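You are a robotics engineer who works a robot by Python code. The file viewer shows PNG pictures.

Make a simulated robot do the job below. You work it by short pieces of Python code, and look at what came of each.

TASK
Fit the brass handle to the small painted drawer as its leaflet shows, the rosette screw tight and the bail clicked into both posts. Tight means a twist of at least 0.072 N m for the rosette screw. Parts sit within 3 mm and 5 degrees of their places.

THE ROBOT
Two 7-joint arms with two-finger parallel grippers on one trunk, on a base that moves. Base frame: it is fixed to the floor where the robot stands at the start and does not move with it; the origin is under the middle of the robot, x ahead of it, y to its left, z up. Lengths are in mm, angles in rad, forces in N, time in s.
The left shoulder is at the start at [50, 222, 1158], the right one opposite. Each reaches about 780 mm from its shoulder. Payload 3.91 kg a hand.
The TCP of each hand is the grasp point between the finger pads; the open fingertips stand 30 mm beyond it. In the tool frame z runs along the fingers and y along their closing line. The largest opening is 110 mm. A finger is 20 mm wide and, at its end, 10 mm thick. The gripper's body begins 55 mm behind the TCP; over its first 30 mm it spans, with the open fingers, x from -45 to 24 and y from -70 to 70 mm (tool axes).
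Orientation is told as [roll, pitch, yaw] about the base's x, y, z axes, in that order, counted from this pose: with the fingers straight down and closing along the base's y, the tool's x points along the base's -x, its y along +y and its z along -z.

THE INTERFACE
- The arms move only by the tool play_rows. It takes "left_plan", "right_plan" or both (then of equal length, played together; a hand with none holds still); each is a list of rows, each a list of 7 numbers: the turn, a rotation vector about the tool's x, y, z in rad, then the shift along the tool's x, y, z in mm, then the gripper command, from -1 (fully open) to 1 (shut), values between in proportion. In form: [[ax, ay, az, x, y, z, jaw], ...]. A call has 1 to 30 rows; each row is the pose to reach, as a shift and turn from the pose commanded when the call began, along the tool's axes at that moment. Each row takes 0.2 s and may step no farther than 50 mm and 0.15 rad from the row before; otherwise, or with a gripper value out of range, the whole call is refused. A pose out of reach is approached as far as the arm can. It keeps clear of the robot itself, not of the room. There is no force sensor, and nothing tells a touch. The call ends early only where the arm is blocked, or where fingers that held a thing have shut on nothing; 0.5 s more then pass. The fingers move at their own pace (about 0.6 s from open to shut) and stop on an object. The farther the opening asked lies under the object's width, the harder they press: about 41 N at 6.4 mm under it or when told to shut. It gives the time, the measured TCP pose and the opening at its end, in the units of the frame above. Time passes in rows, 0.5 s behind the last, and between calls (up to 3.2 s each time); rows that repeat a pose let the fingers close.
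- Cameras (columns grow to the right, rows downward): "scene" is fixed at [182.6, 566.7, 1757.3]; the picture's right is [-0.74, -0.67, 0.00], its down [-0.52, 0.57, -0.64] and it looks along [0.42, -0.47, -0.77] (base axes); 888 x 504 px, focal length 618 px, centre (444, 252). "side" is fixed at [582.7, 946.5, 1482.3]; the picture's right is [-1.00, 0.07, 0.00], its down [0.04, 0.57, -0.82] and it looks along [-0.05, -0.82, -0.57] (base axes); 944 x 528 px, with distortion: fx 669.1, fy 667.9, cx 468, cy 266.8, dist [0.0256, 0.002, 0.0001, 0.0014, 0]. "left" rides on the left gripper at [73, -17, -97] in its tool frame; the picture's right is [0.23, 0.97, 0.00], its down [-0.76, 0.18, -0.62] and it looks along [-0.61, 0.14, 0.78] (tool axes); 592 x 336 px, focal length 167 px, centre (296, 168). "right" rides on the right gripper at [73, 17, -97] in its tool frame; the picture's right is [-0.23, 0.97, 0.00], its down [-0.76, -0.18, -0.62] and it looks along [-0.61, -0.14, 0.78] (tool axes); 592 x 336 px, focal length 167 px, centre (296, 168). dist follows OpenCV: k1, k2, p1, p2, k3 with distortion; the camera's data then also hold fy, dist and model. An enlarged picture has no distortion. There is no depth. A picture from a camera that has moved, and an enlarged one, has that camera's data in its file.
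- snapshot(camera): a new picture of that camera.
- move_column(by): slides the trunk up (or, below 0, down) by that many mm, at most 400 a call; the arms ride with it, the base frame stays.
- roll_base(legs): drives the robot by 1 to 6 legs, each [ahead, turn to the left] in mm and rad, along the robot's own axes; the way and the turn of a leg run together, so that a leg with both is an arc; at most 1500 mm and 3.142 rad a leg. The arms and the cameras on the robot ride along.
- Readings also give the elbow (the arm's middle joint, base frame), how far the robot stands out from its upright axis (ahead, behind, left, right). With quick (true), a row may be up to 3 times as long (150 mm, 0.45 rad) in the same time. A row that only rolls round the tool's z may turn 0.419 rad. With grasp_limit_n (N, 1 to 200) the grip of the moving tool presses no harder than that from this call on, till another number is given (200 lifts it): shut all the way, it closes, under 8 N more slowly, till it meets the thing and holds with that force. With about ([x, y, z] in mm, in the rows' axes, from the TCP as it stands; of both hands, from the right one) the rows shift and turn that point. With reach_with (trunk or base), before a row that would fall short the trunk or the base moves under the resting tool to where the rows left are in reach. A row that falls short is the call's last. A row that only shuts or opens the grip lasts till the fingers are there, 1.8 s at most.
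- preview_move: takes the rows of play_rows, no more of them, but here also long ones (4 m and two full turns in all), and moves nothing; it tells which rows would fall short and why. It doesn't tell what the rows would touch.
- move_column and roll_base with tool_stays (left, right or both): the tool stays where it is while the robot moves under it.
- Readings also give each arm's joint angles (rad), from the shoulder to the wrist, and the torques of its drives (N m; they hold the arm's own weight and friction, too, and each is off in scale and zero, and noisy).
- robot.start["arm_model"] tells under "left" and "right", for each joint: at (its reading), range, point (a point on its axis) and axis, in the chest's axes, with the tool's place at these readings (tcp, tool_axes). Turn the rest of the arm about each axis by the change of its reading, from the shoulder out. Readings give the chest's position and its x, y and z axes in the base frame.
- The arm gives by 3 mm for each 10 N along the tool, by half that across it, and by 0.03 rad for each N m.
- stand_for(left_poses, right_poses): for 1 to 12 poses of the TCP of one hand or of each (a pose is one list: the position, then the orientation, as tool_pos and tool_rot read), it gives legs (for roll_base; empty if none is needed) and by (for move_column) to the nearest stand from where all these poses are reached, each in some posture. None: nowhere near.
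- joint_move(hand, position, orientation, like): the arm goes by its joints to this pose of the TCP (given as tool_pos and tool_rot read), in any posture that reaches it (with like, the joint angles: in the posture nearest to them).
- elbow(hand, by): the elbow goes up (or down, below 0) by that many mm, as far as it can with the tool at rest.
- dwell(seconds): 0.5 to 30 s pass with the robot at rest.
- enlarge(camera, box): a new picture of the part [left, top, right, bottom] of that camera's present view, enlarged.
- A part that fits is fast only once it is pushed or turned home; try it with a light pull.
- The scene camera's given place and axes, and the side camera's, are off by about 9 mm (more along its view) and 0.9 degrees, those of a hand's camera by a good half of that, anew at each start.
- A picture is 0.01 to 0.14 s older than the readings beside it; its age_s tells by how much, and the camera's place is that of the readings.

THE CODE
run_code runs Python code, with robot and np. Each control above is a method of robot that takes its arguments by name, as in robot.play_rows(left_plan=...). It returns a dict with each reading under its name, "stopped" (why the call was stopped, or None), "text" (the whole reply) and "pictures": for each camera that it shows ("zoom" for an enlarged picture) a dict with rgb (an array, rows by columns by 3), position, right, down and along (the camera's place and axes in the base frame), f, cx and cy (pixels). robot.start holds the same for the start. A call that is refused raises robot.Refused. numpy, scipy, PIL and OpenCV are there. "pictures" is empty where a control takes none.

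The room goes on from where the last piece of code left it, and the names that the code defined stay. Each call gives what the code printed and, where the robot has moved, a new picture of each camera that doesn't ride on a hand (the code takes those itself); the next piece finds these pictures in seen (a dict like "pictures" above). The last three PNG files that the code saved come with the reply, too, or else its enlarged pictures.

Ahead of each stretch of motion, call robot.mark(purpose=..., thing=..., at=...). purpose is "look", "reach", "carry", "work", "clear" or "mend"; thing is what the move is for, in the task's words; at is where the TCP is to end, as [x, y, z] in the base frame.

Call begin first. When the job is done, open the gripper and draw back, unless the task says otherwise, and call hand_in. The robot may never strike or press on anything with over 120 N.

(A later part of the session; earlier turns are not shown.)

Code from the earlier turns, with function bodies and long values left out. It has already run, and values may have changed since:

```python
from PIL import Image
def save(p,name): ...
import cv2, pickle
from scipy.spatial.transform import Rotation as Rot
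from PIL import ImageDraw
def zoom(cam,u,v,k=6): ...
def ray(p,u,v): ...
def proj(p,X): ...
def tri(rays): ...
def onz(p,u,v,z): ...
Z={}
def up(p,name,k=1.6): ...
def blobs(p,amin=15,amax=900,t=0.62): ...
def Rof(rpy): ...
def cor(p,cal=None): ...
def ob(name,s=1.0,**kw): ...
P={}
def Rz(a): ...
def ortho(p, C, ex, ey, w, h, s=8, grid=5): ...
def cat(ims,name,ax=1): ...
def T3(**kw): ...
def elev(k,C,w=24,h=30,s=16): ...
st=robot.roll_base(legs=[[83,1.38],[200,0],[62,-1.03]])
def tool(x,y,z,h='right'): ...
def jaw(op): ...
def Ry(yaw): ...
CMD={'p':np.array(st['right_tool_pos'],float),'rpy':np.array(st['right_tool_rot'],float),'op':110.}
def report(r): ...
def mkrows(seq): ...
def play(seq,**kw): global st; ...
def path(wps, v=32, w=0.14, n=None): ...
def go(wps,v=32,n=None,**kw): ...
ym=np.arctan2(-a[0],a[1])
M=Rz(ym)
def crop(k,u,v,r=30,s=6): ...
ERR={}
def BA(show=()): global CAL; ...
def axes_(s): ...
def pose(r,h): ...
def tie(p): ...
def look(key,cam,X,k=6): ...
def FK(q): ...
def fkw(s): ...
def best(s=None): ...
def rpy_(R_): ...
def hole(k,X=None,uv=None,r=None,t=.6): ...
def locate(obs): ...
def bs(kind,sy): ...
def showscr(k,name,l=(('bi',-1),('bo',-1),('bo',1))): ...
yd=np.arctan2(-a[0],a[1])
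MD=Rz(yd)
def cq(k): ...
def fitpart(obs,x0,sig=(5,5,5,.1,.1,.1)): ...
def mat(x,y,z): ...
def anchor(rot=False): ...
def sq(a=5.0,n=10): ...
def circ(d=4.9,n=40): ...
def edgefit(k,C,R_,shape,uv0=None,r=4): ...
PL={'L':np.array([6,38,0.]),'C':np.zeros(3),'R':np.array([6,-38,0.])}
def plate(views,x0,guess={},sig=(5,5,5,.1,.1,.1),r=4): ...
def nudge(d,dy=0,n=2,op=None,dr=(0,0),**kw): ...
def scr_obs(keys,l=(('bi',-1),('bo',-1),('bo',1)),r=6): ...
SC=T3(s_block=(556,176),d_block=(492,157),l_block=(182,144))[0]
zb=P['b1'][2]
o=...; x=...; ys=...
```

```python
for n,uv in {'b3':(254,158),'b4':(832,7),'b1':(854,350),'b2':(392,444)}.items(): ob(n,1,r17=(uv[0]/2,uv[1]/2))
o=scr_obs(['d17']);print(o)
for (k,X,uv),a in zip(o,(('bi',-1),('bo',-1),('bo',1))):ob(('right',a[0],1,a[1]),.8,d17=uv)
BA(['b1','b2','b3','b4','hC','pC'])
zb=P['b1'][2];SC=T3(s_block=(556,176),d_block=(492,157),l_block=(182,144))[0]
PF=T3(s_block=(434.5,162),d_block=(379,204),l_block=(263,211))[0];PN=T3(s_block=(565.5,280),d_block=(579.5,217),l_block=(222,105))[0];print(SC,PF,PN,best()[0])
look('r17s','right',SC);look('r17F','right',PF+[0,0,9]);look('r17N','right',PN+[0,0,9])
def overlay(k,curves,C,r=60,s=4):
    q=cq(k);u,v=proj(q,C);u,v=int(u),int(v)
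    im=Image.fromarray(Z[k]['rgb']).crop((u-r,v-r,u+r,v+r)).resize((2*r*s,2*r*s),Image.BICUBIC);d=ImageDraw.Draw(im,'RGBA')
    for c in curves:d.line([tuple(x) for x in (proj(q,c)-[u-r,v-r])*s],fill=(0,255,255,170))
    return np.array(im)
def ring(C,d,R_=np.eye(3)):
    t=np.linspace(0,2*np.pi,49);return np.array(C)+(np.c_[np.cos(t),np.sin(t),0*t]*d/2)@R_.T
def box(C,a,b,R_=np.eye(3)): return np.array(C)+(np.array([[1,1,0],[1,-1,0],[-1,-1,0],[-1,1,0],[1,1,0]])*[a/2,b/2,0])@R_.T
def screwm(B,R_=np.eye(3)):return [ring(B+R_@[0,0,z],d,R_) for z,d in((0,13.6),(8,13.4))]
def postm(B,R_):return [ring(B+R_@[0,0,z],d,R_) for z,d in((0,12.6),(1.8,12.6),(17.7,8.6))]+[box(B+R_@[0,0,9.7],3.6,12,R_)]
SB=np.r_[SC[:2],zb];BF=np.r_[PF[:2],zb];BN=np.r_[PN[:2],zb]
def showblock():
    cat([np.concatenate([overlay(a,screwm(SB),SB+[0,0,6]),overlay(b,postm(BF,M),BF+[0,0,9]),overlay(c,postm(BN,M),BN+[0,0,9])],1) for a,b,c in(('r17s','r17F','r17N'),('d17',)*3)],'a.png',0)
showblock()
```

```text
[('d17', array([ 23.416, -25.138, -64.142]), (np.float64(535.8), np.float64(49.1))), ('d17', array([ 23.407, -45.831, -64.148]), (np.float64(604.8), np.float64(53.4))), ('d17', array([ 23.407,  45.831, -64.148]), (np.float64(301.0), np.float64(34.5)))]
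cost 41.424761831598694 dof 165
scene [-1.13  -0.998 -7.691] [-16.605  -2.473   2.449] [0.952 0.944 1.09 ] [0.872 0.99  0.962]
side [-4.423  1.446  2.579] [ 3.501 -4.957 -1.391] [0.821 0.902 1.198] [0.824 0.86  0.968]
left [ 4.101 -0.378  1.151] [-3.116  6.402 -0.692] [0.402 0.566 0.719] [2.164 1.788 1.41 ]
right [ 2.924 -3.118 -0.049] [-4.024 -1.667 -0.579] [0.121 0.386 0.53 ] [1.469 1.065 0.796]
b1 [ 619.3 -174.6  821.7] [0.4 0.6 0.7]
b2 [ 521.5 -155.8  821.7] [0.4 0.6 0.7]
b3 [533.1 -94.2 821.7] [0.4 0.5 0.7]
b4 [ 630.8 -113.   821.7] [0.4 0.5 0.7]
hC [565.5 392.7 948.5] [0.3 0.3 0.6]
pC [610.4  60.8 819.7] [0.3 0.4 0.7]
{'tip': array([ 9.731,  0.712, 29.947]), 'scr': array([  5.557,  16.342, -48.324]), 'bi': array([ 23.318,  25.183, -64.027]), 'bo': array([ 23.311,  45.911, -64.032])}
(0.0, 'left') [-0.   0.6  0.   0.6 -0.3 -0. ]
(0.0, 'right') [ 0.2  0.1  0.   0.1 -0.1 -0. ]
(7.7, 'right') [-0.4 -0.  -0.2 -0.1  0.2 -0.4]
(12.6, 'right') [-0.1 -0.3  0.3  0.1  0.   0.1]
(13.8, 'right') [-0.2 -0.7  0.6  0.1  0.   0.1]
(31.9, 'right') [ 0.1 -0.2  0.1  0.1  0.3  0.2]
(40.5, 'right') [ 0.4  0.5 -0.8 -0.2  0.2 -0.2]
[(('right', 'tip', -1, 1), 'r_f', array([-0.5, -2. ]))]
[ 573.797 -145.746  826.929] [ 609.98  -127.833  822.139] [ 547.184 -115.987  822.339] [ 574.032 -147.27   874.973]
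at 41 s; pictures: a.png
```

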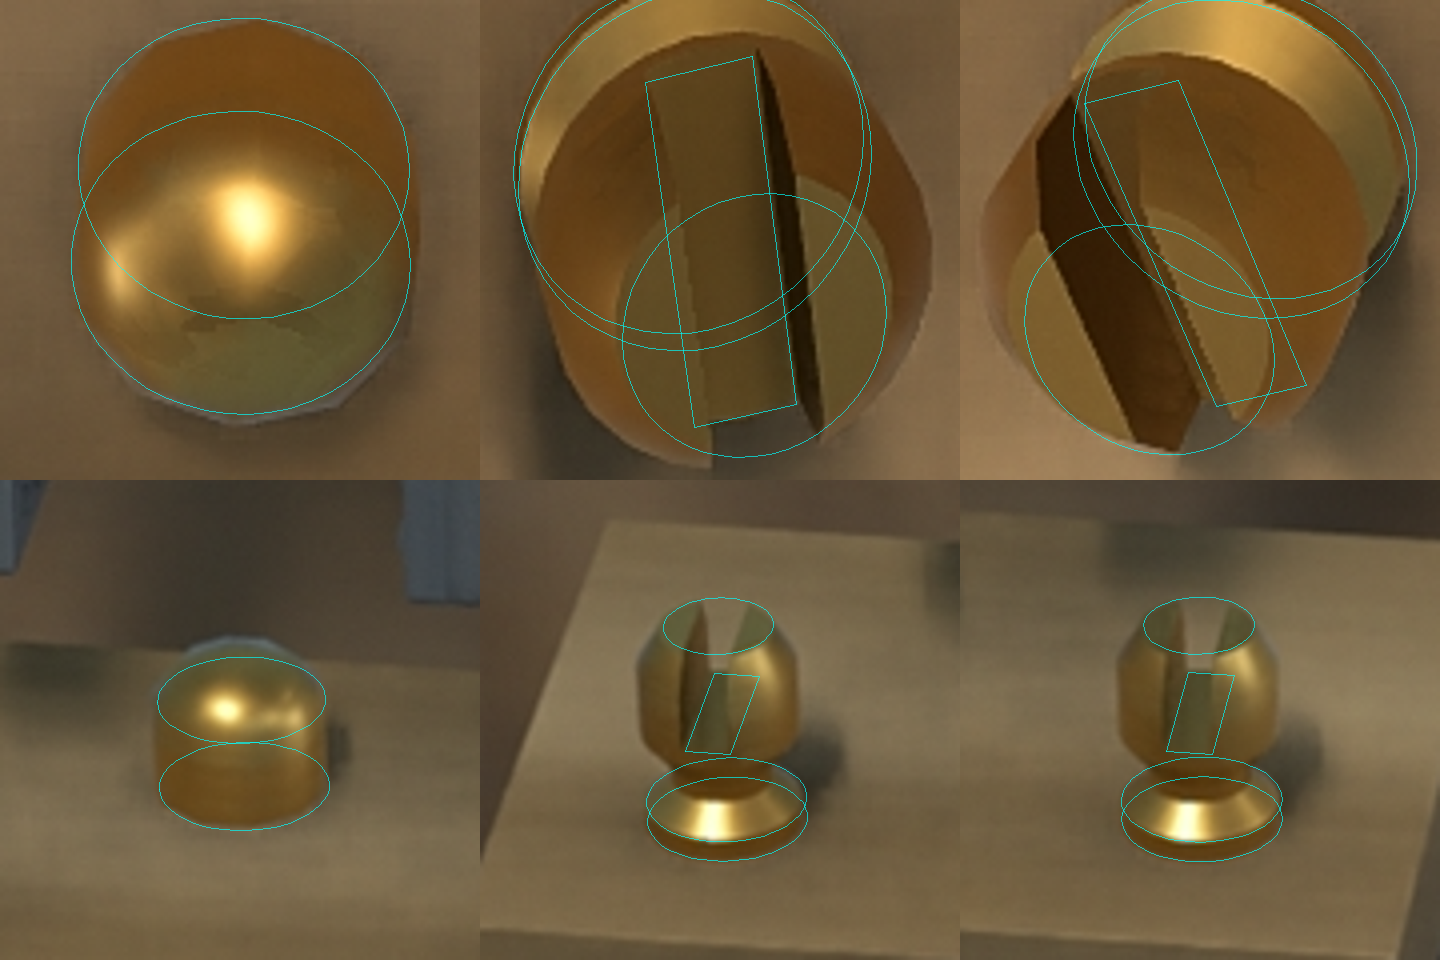

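```python
anchor();CMD['rpy']=CMD['rpy']+[.004,0,0];CMD['p']+=[0,.3,0]
p=SB+[0,0,31.2]
go([(p,ys,21)],v=8)
look('r18','right',SC+[0,8,0],2.5);look('d18','side',SC+[0,0,22]);up(Z['r18'],'a.png',2);save(Z['d18'],'b.png')
def corner(k,X,w=5):
    uv=proj(cq(k),X);g=cv2.cvtColor(Z[k]['rgb'],cv2.COLOR_RGB2GRAY)
    c=cv2.cornerSubPix(g,np.array([[uv-.5]],'f4'),(w,w),(-1,-1),(3,50,.01))[0,0]+.5;return tuple(map(float,c))
locate(scr_obs(['d18'],(('bi',-1),('bo',-1))))
print([proj(cq('r18'),P[n])*2 for n in('b1','b2','b3','b4')])
```

```text
4 rows
t 41.6 stop None pos [574.4, -144.8, 852.4] rot [0.0, -0.002, -1.761] op 20.7 | cmd [ 573.8  -145.75  852.88] [ 0.    0.   -1.76] dev [ 0.6  0.9 -0.5]
   q [1.834, 1.838, -2.143, 1.684, -1.682, 1.265, -1.141] tq [2.23, -3.45, 5.72, 0.43, -0.09, -0.06, 0.04] elbow [303.3, -192.4, 1132.5] chest [131.8, 294.1, 1158.0]
located [ 574.251 -144.508  852.993] [ 0.    -0.002 -1.761] cost 2.1 fk [ 574.288 -143.945  851.683]
[array([905.102, 392.74 ]), array([398.964, 485.871]), array([237.207, 188.453]), array([891.165,  27.044])]
at 42 s; pictures: scene, side, a.png, b.png
```

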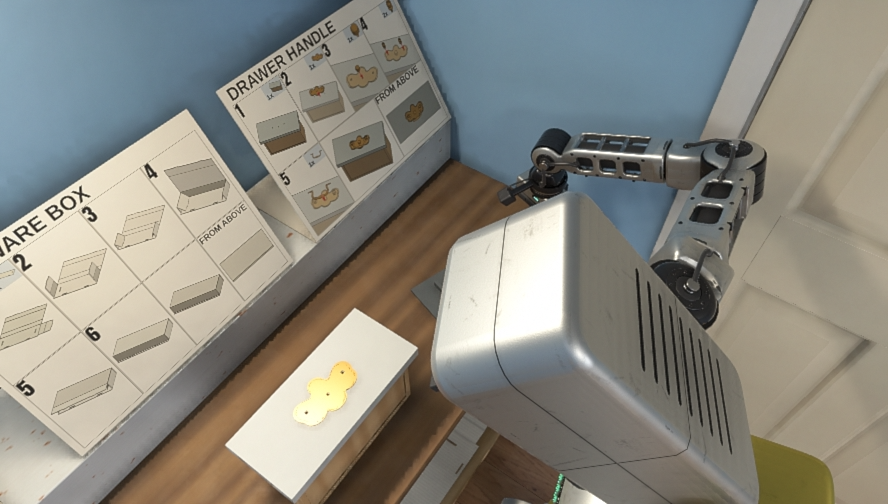

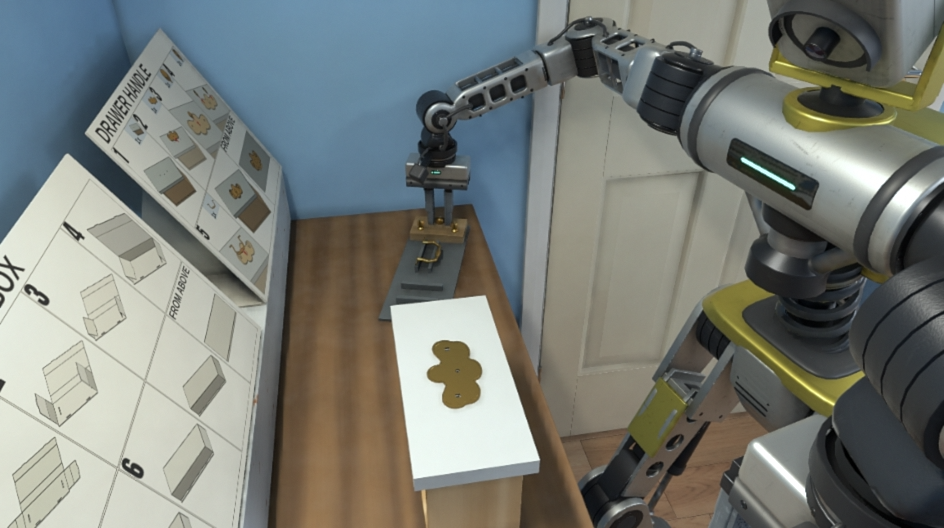

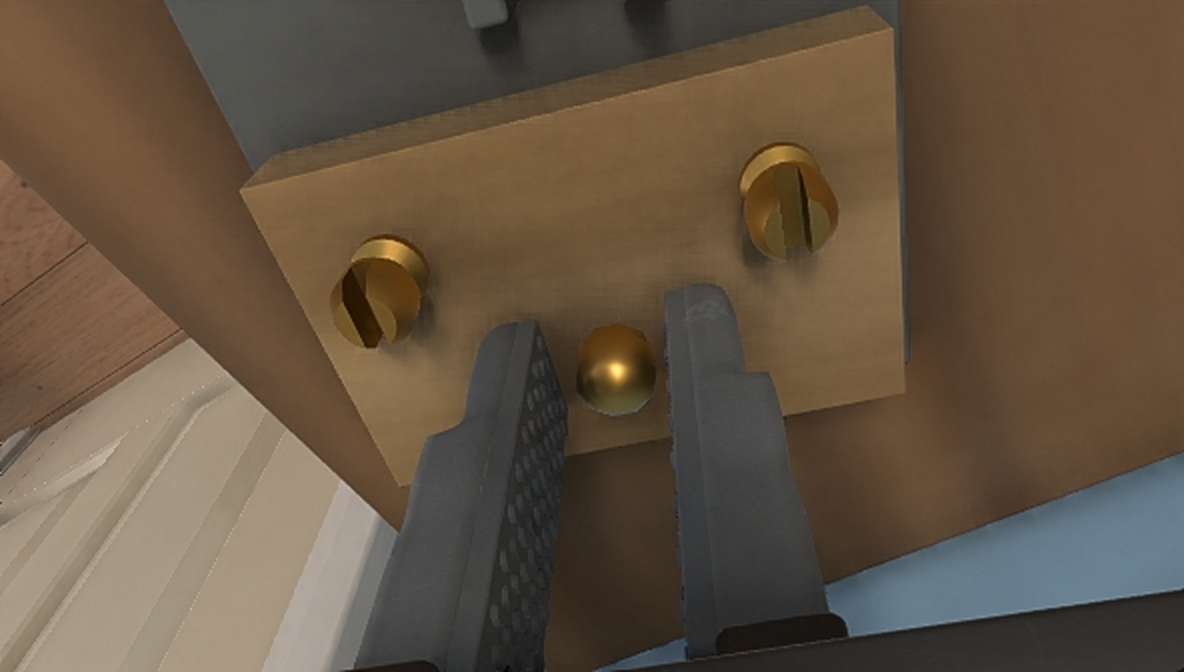

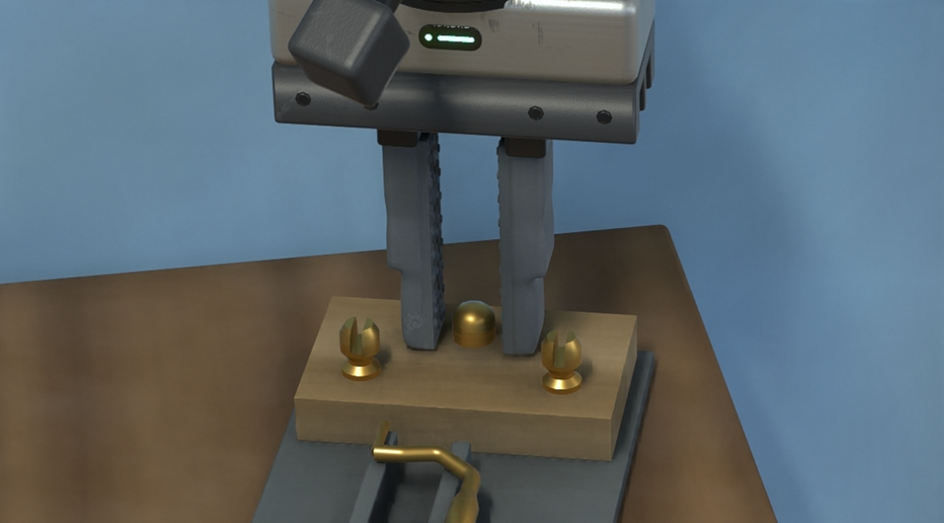

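```python
p=CMD['p']+[-.1,-.9,-.1];rp=CMD['rpy'].copy()
play([(p,rp,16),(p,rp,0)],grasp_limit_n=25)
look('r19a','right',tool(0,0,28),6)
robot.mark(purpose='carry',thing='rosette screw',at=[565.5,392.7,990])
if 10<st['right_opening']<15: go([(p+[0,0,26],ys,0)],v=7)
look('r19','right',tool(0,0,28),6);look('d19','side',tool(0,0,0));save(Z['d19'],'b.png')
cat([Z['r19a']['rgb'],Z['r19']['rgb']],'a.png')
locate(scr_obs(['d19'],(('bi',-1),('bo',-1))));b=best()
cat([elev('d19',b[0]+b[1]@[0,0,29],30,36,16)],'c.png')
```

```text
t 42.4 stop None pos [574.0, -146.1, 853.5] rot [0.002, -0.002, -1.761] op 13.3 | cmd [ 573.7  -146.65  852.78] [ 0.    0.   -1.76] dev [0.3 0.5 0.7]
   q [1.834, 1.84, -2.142, 1.681, -1.681, 1.265, -1.147] tq [2.53, -3.24, 5.98, 0.17, 0.0, -0.02, -0.01] elbow [302.5, -189.2, 1131.6] chest [131.7, 294.1, 1158.0]
6 rows
t 43.8 stop None pos [575.3, -146.2, 878.7] rot [0.002, -0.002, -1.761] op 12.7 | cmd [ 573.7  -146.65  878.78] [ 0.    0.   -1.76] dev [ 1.6  0.4 -0.1]
   q [1.866, 1.871, -2.068, 1.716, -1.691, 1.372, -1.148] tq [1.98, -3.6, 6.03, 0.53, 0.07, -0.03, -0.05] elbow [296.3, -189.6, 1127.3] chest [132.0, 293.9, 1157.4]
located [ 574.152 -144.724  878.539] [ 0.002 -0.002 -1.761] cost 3.4 fk [ 574.285 -143.98   878.431]
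at 44 s; pictures: scene, side, b.png, a.png, c.png
```

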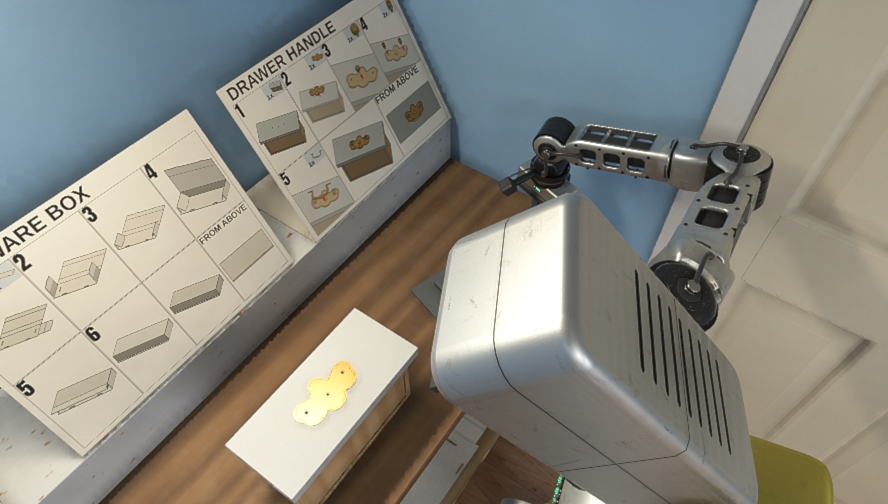

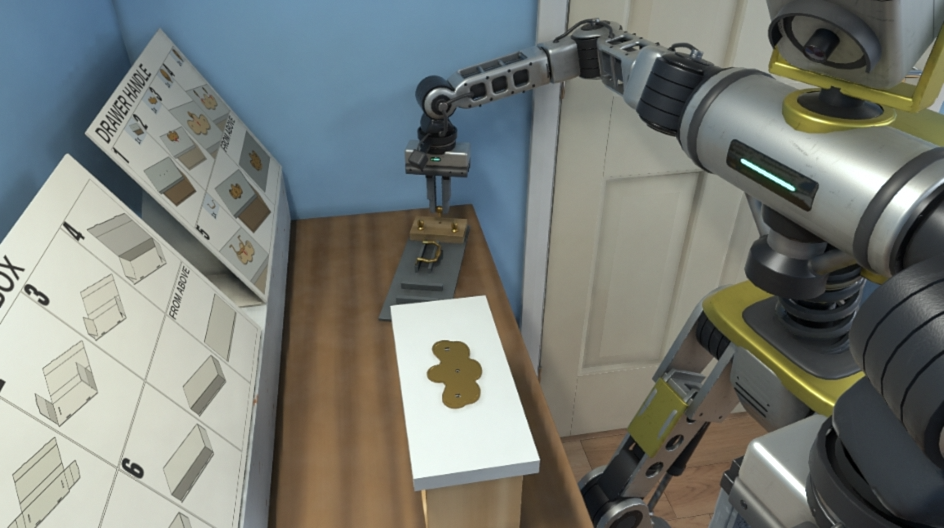

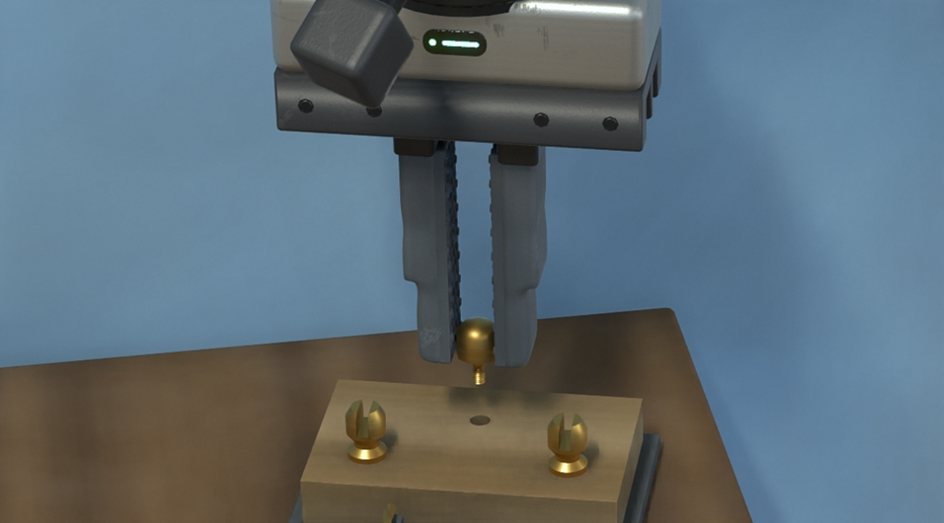

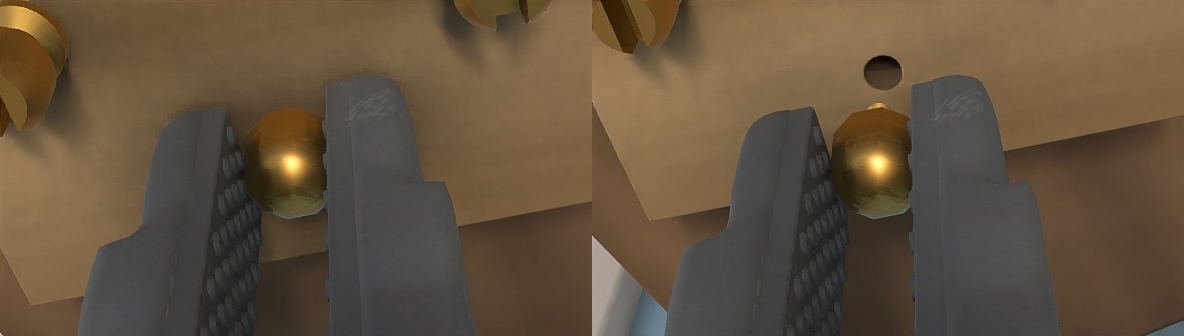

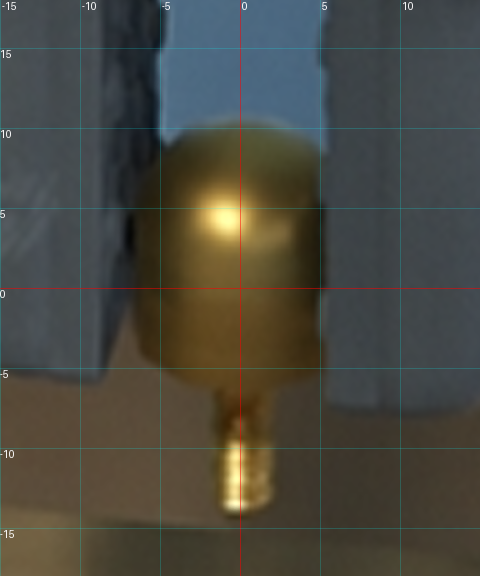

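```python
a=P['hL']-P['hR'];yd=np.arctan2(-a[0],a[1]);MD=Rz(yd)
CMD['p']=CMD['p']+[.3,.9,0]
HC=P['hC'].copy()
go([([573,-90,950],-1.45,0),([569,150,1018],-.1,0),([566,350,1018],1.15,0),(HC+[0,0,2+42+5],1.33,0)],v=30)
look('r20','right',tool(0,0,38),6);look('r20w','right',P['hC'],2.5);look('d20','side',P['hC']+[0,0,12]);look('s20','scene',P['hC']);up(Z['r20'],'a.png',2);save(Z['d20'],'b.png');save(Z['s20'],'c.png')
```

```text
26 rows
t 49.5 stop None pos [567.4, 391.7, 997.0] rot [0.005, -0.001, 1.328] op 12.7 | cmd [565.51 392.69 997.53] [0.   0.   1.33] dev [ 1.9 -1.  -0.5]
   q [1.761, 0.415, -1.717, 1.66, -1.4, 1.484, -2.89] tq [12.5, 0.31, 5.99, -0.89, -0.06, -0.08, 0.02] elbow [551.4, 102.9, 1204.3] chest [132.2, 295.0, 1158.3]
at 49 s; pictures: scene, side, a.png, b.png, c.png
```

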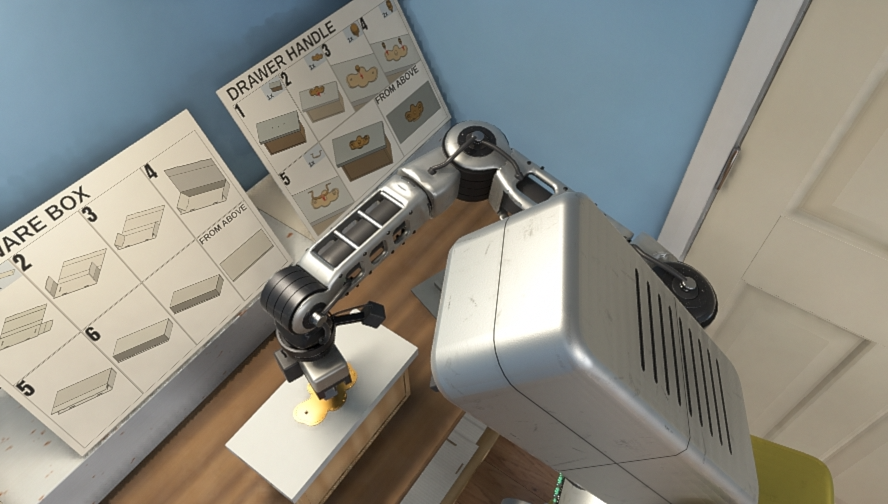

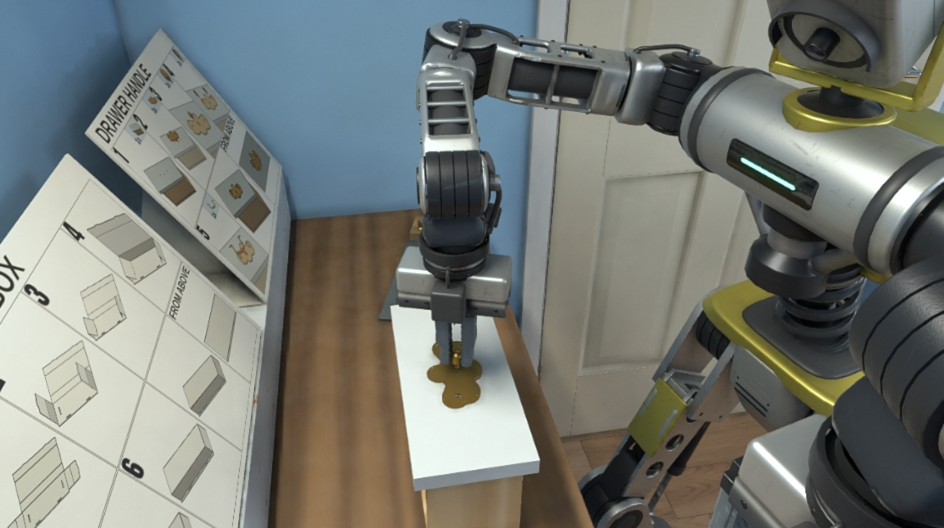

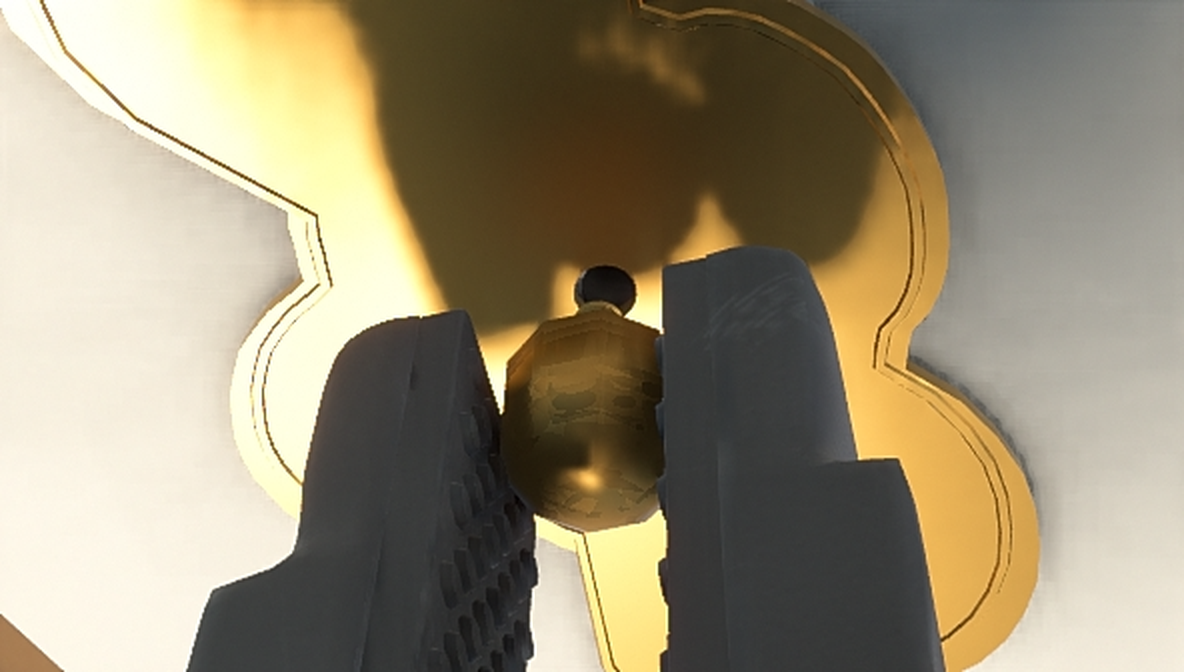

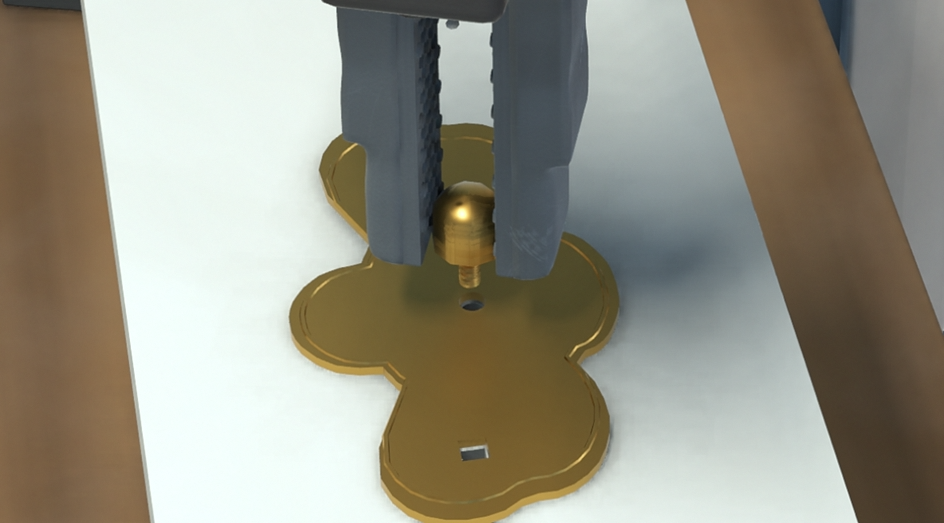

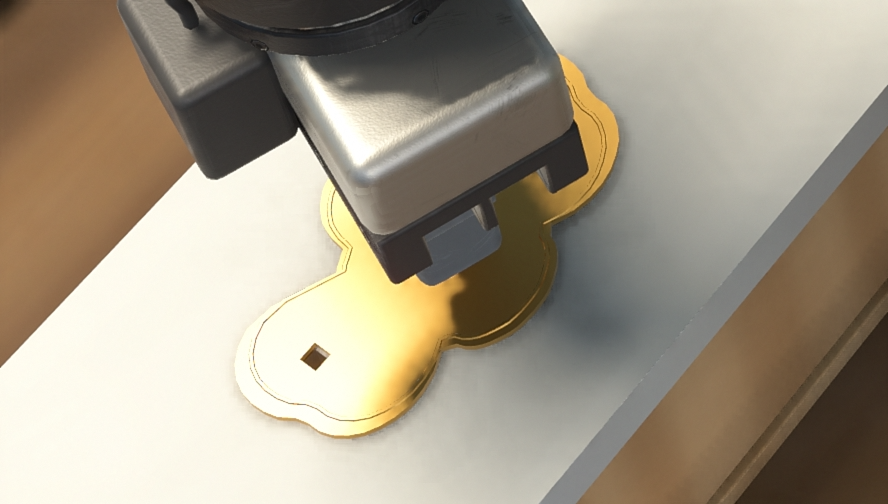

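```python
xpl,o=plate({'d17p':'LCR','s17p':'LCR'},[565.5,392.3,950.5,0,0,yd],r=5)
def PH(n): return xpl[:3]+Rot.from_euler('xyz',xpl[3:]).as_matrix()@PL[n]
o=[('r20',PH('C'),edgefit('r20',PH('C'),MD,circ(),(302.5,145.5),3)),('r20w',PH('R'),edgefit('r20w',PH('R'),MD,sq(),None,7))];print(o);locate(o)
cat([crop('r20',300,155,30,10),crop('d20',470,285,30,10)],'a.png');up(Z['r20w'],'b.png')
```

```text
[('d17p', (473.7, 401.1)), ('d17p', (472.6, 253.6)), ('d17p', (410.5, 125.5)), ('s17p', (315.4, 356.7)), ('s17p', (444.4, 246.7)), ('s17p', (531.0, 115.1))]
part [565.602 392.247 950.64    0.001   0.004   0.116] cost 0.9
offsets from drawer holes [array([ 0.09, -0.41,  2.1 ]), array([ 0.09, -0.45,  2.11]), array([ 0.11, -0.44,  2.  ])] dyaw 0.0003
[('r20', array([565.602, 392.247, 950.64 ]), (np.float64(302.5), np.float64(146.9))), ('r20w', array([575.964, 355.198, 950.573]), (np.float64(216.3), np.float64(98.1)))]
located [566.246 392.034 996.936] [ 0.005 -0.001  1.328] cost 5.8 fk [565.926 393.133 997.112]
at 49 s; pictures: a.png, b.png
```

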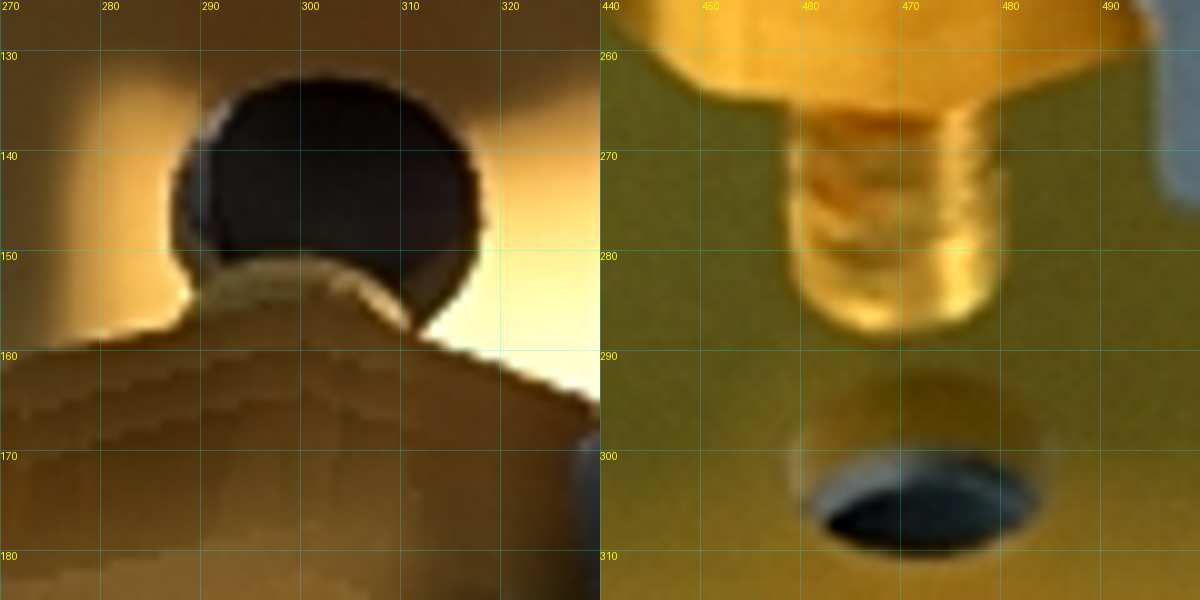

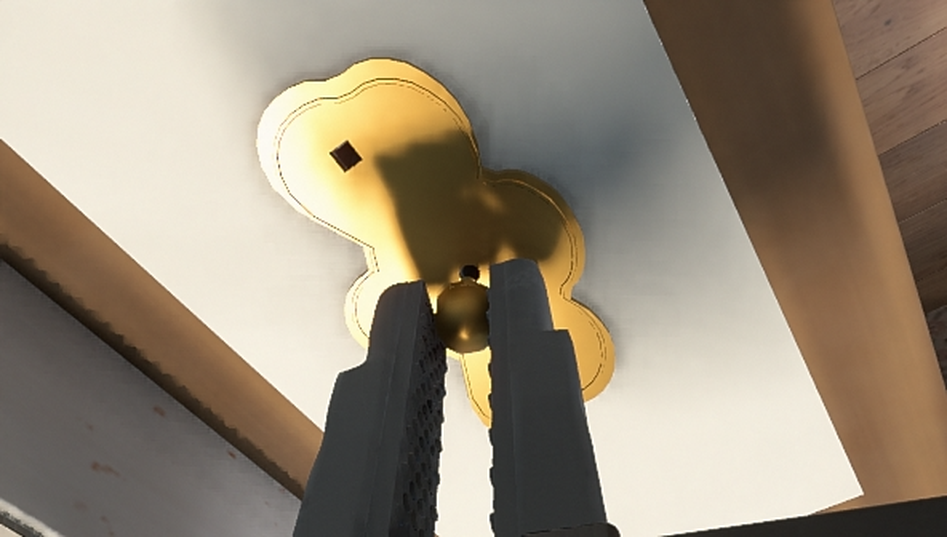

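```python
X,res=tri([ray(cq('r20'),299.3,161.5),ray(cq('d20'),469.2,281.1)]);b=best();tipt=b[1].T@(X-b[0]);print(X,res,'off',X-P['hC'],'in tool',tipt)
Bh=b[0]+b[1]@[0,0,31.2]
cat([overlay(k,[ring(Bh,14,b[1]),ring(Bh+[0,0,6.5],14,b[1]),ring(X,4),ring(PH('C'),4.9)],Bh+[0,0,-3],70,4) for k in('r20','d20')],'a.png')
```

```text
[566.033 391.878 955.537] [0.06, 0.06] off [ 0.525 -0.815  7.003] in tool [ 0.247 -0.049 41.399]
at 49 s; pictures: a.png
```

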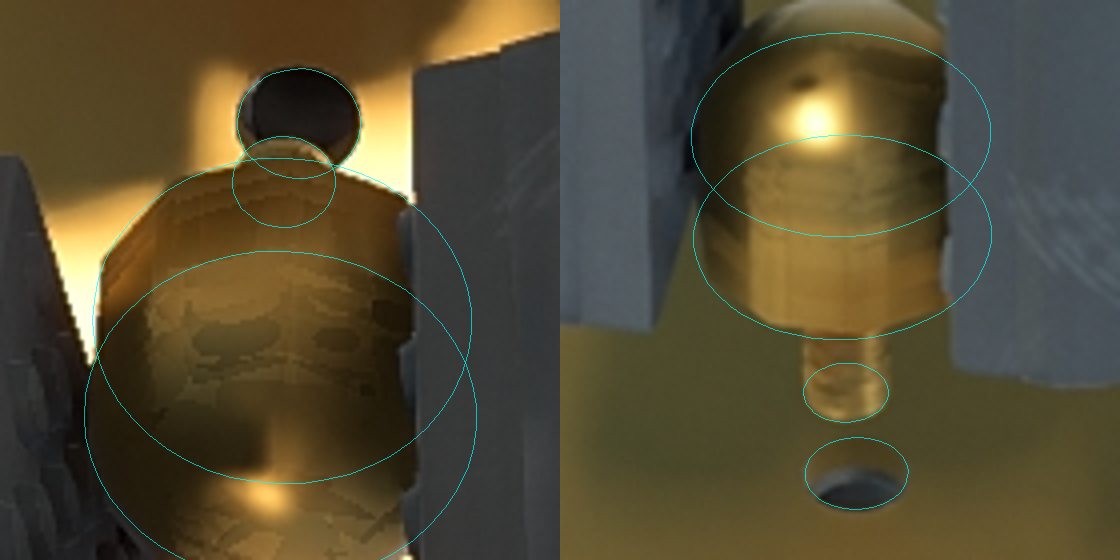

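```python
nudge([-.5,.6,-4.3],0,2)
def screwcheck(n):
    look('r%d'%n,'right',tool(0,0,38),6);look('r%dw'%n,'right',PH('R'),6);look('d%d'%n,'side',P['hC']+[0,0,12])
    o=[('r%dw'%n,PH('R'),edgefit('r%dw'%n,PH('R'),MD,sq(),None,14))];print(o);b=locate(o);X=b[0]+b[1]@tipt;print('tip off',X-P['hC'])
    cat([overlay('r%d'%n,[ring(X,4),ring(PH('C'),4.9)],X,30,8),crop('d%d'%n,470,295,30,8),overlay('r%dw'%n,[box(PH('R'),5,5,MD)],PH('R'),40,6)],'a.png')
screwcheck(21)
```

```text
t 50.4 stop None pos [565.7, 392.3, 992.9] rot [0.005, -0.001, 1.326] op 12.7 | cmd [565.01 393.29 993.23] [0.   0.   1.33] dev [ 0.7 -1.  -0.3]
   q [1.752, 0.415, -1.723, 1.665, -1.407, 1.477, -2.883] tq [11.98, -0.19, 5.57, -1.52, -0.05, -0.05, 0.02] elbow [553.7, 103.1, 1206.1] chest [132.2, 295.1, 1158.3]
[('r21w', array([575.964, 355.198, 950.573]), (np.float64(295.8), np.float64(173.7)))]
located [565.159 392.297 992.691] [ 0.005 -0.001  1.326] cost 3.1 fk [564.583 392.592 991.529]
tip off [-0.55  -0.548  2.757]
at 50 s; pictures: scene, side, a.png
```

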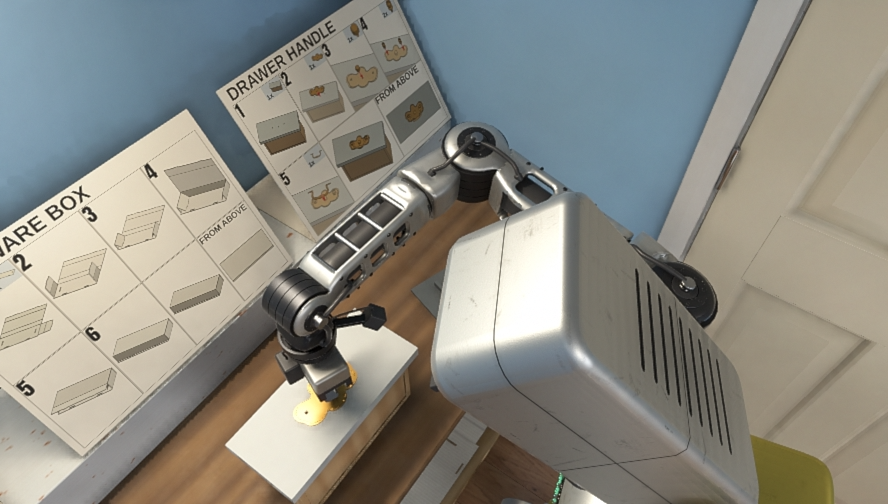

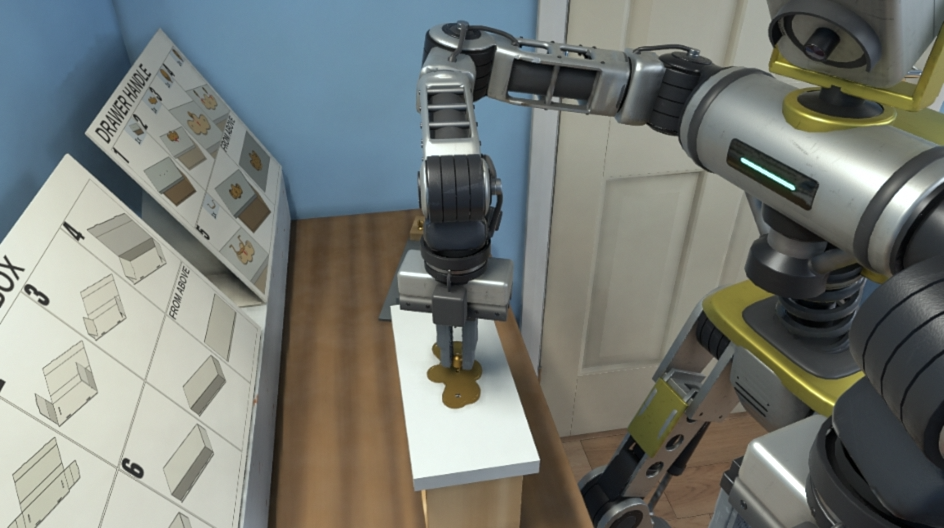

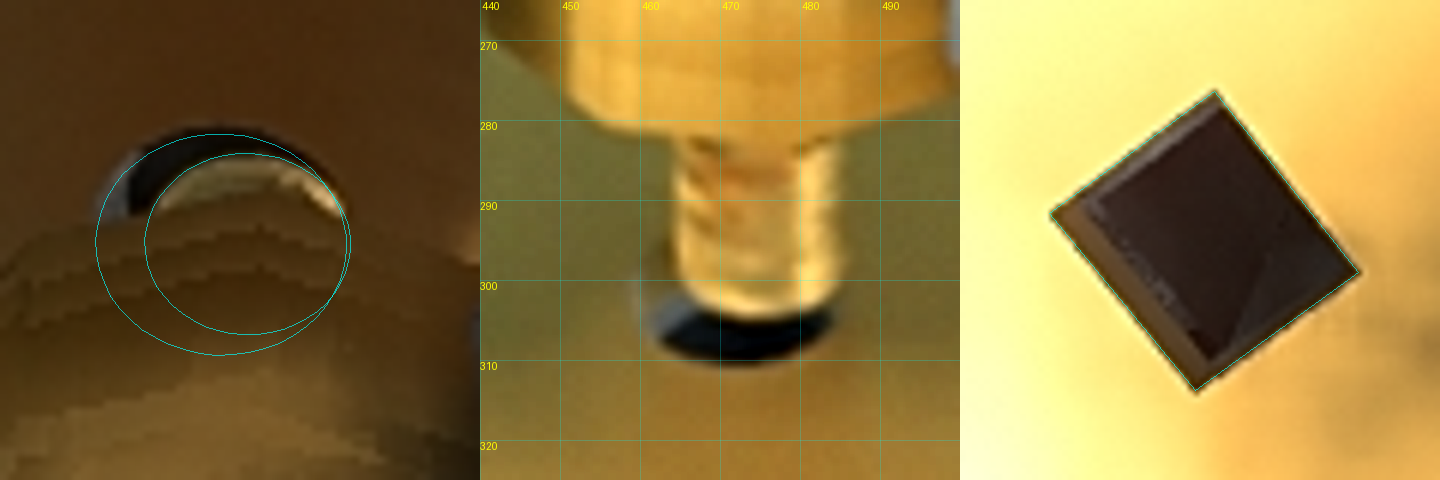

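```python
p=CMD['p']+[.4,.35,0];rp=CMD['rpy'].copy()
play([(p+[0,0,-.7],rp,0),(p+[0,0,-2.4],rp,0),(p+[0,0,-4.2],rp,0)])
screwcheck(22)
```

```text
t 51.2 stop None pos [565.4, 393.1, 987.6] rot [0.004, -0.001, 1.326] op 12.7 | cmd [565.41 393.64 989.03] [0.   0.   1.33] dev [-0.  -0.5 -1.4]
   q [1.745, 0.412, -1.726, 1.665, -1.415, 1.47, -2.88] tq [11.72, -0.61, 6.04, -0.71, 0.25, -0.13, 0.0] elbow [549.1, 106.3, 1203.0] chest [132.3, 295.0, 1158.3]
[('r22w', array([575.964, 355.198, 950.573]), (np.float64(299.3), np.float64(168.7)))]
located [565.189 393.117 987.945] [ 0.003 -0.001  1.327] cost 1.4 fk [564.26  393.719 987.796]
tip off [-0.457  0.237 -1.988]
at 51 s; pictures: scene, side, a.png
```

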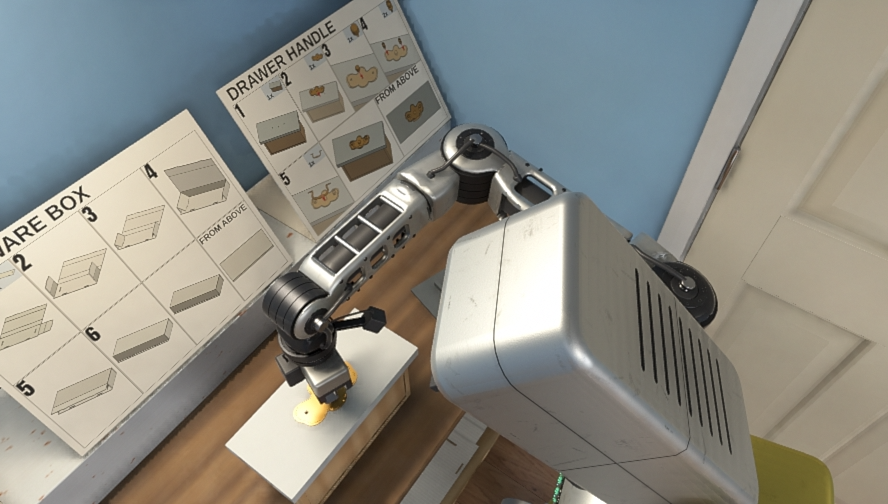

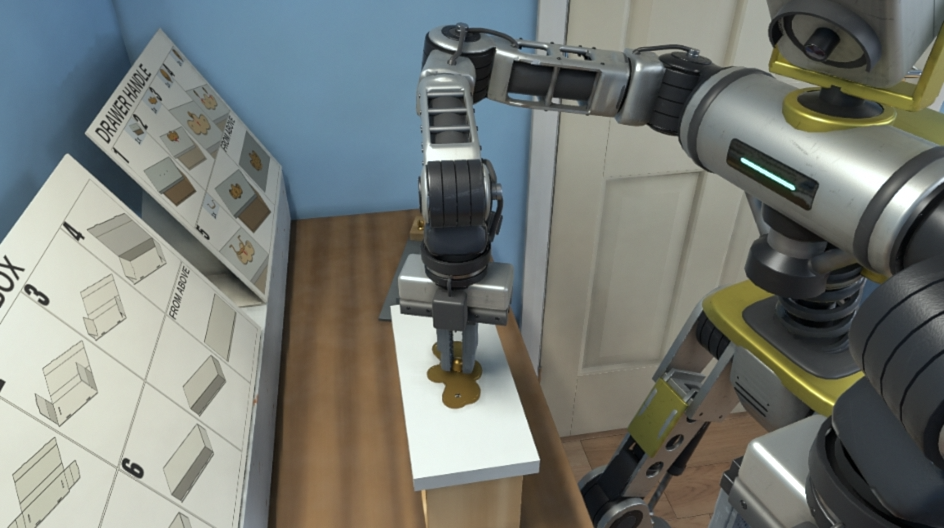

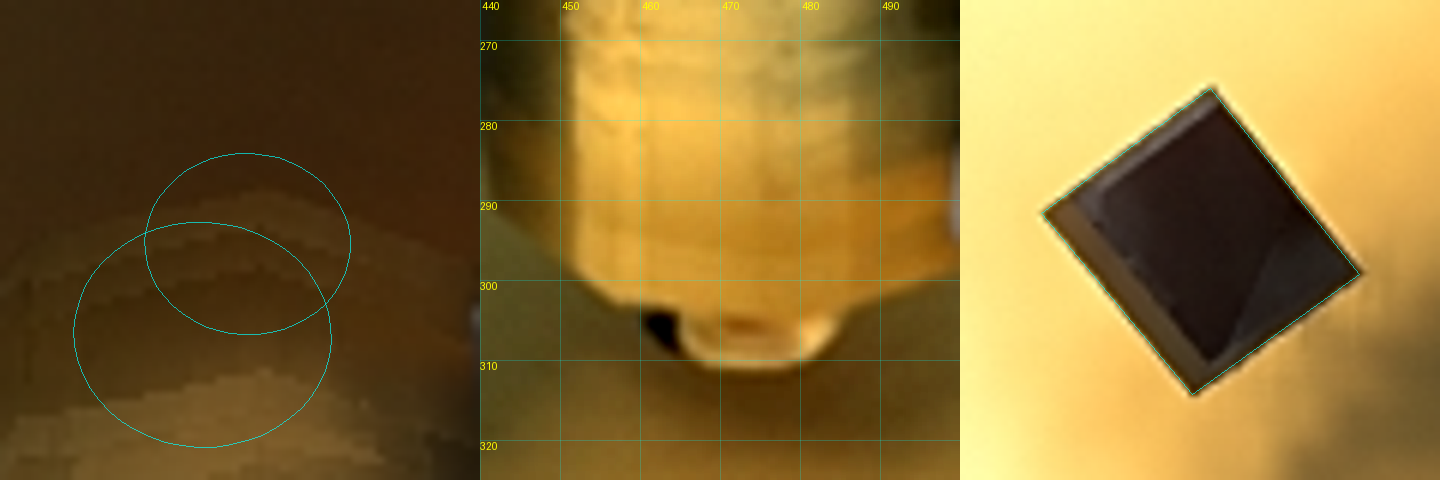

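```python
robot.mark(purpose='work',thing='rosette screw',at=[565.5,392.7,982])
nudge([.3,-.1,-3.4],0,3)
def sc2(n,ns='R'):
    o=[]
    for a in ns:
        look('r%d%s'%(n,a),'right',PH(a),6);o.append(('r%d%s'%(n,a),PH(a),edgefit('r%d%s'%(n,a),PH(a),MD,sq(),None,14)))
    b=locate(o);X=b[0]+b[1]@tipt;print('tip off',X-P['hC'],'head gap',b[0][2]-31.2-950.6,'cmd-z',CMD['p'][2]-b[0][2])
    look('r%d'%n,'right',tool(0,0,38),6);look('d%d'%n,'side',P['hC']+[0,0,12])
    cat([crop('r%d'%n,296,200,80,4),crop('d%d'%n,470,280,80,4)],'a.png')
sc2(23)
```

```text
t 52.1 stop None pos [565.7, 392.3, 985.1] rot [0.005, 0.001, 1.326] op 12.7 | cmd [565.71 393.54 985.63] [0.   0.   1.33] dev [-0.  -1.2 -0.5]
   q [1.738, 0.412, -1.73, 1.662, -1.421, 1.464, -2.883] tq [13.32, 0.23, 6.57, -0.79, -0.04, -0.22, 0.03] elbow [551.4, 104.8, 1202.7] chest [132.3, 295.0, 1158.3]
located [565.487 392.609 985.066] [0.005 0.    1.327] cost 0.2 fk [565.299 393.644 983.977]
tip off [-0.253 -0.289 -4.867] head gap 3.2661194710716472 cmd-z 0.5682925944216777
at 52 s; pictures: scene, side, a.png
```

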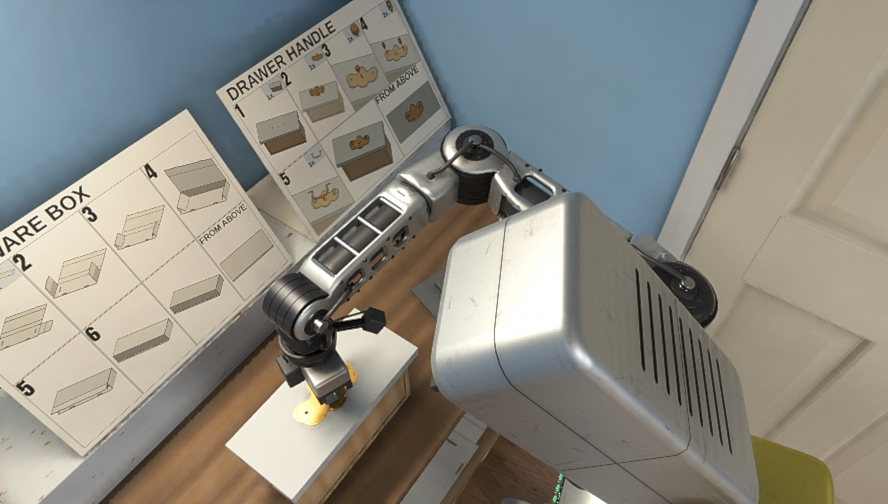

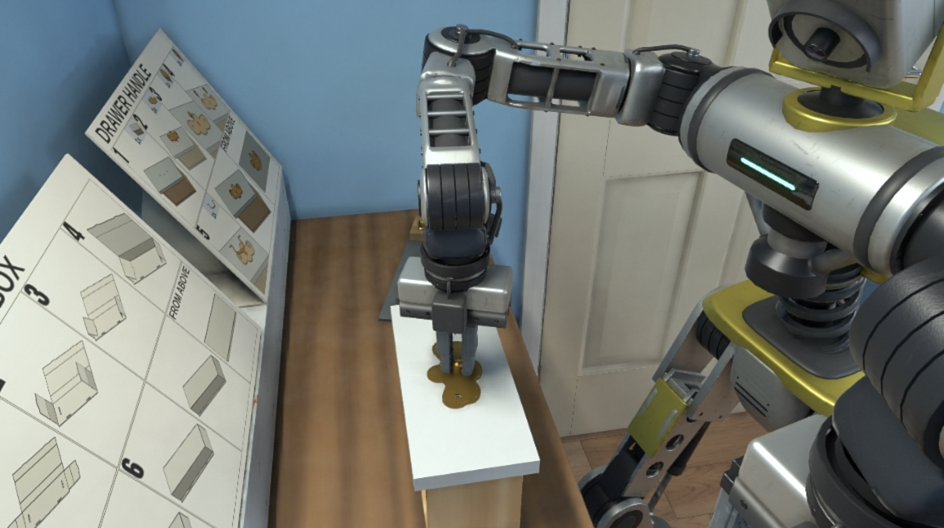

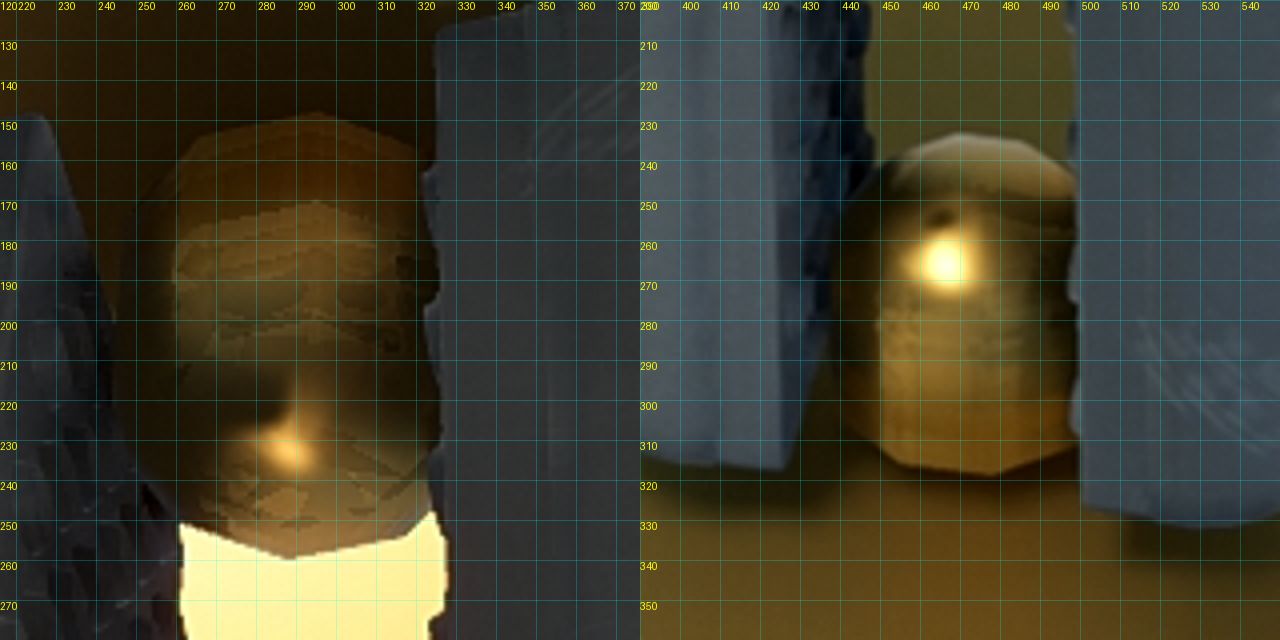

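```python
nudge([.1,.1,-3.0],0,3);sc2(24)
```

```text
t 52.9 stop None pos [565.7, 392.3, 985.1] rot [0.003, 0.0, 1.324] op 12.7 | cmd [565.81 393.64 982.63] [0.   0.   1.33] dev [-0.1 -1.3  2.5]
   q [1.738, 0.41, -1.731, 1.662, -1.422, 1.464, -2.88] tq [9.71, -1.79, 4.68, -0.63, 0.08, -0.66, 0.03] elbow [550.5, 107.1, 1201.9] chest [132.0, 294.7, 1158.4]
located [565.587 392.754 984.618] [ 0.002 -0.     1.324] cost 0.1 fk [564.972 393.985 983.617]
tip off [-0.022 -0.152 -5.316] head gap 2.8177512626292582 cmd-z -1.9833391971359333
at 53 s; pictures: scene, side, a.png
```

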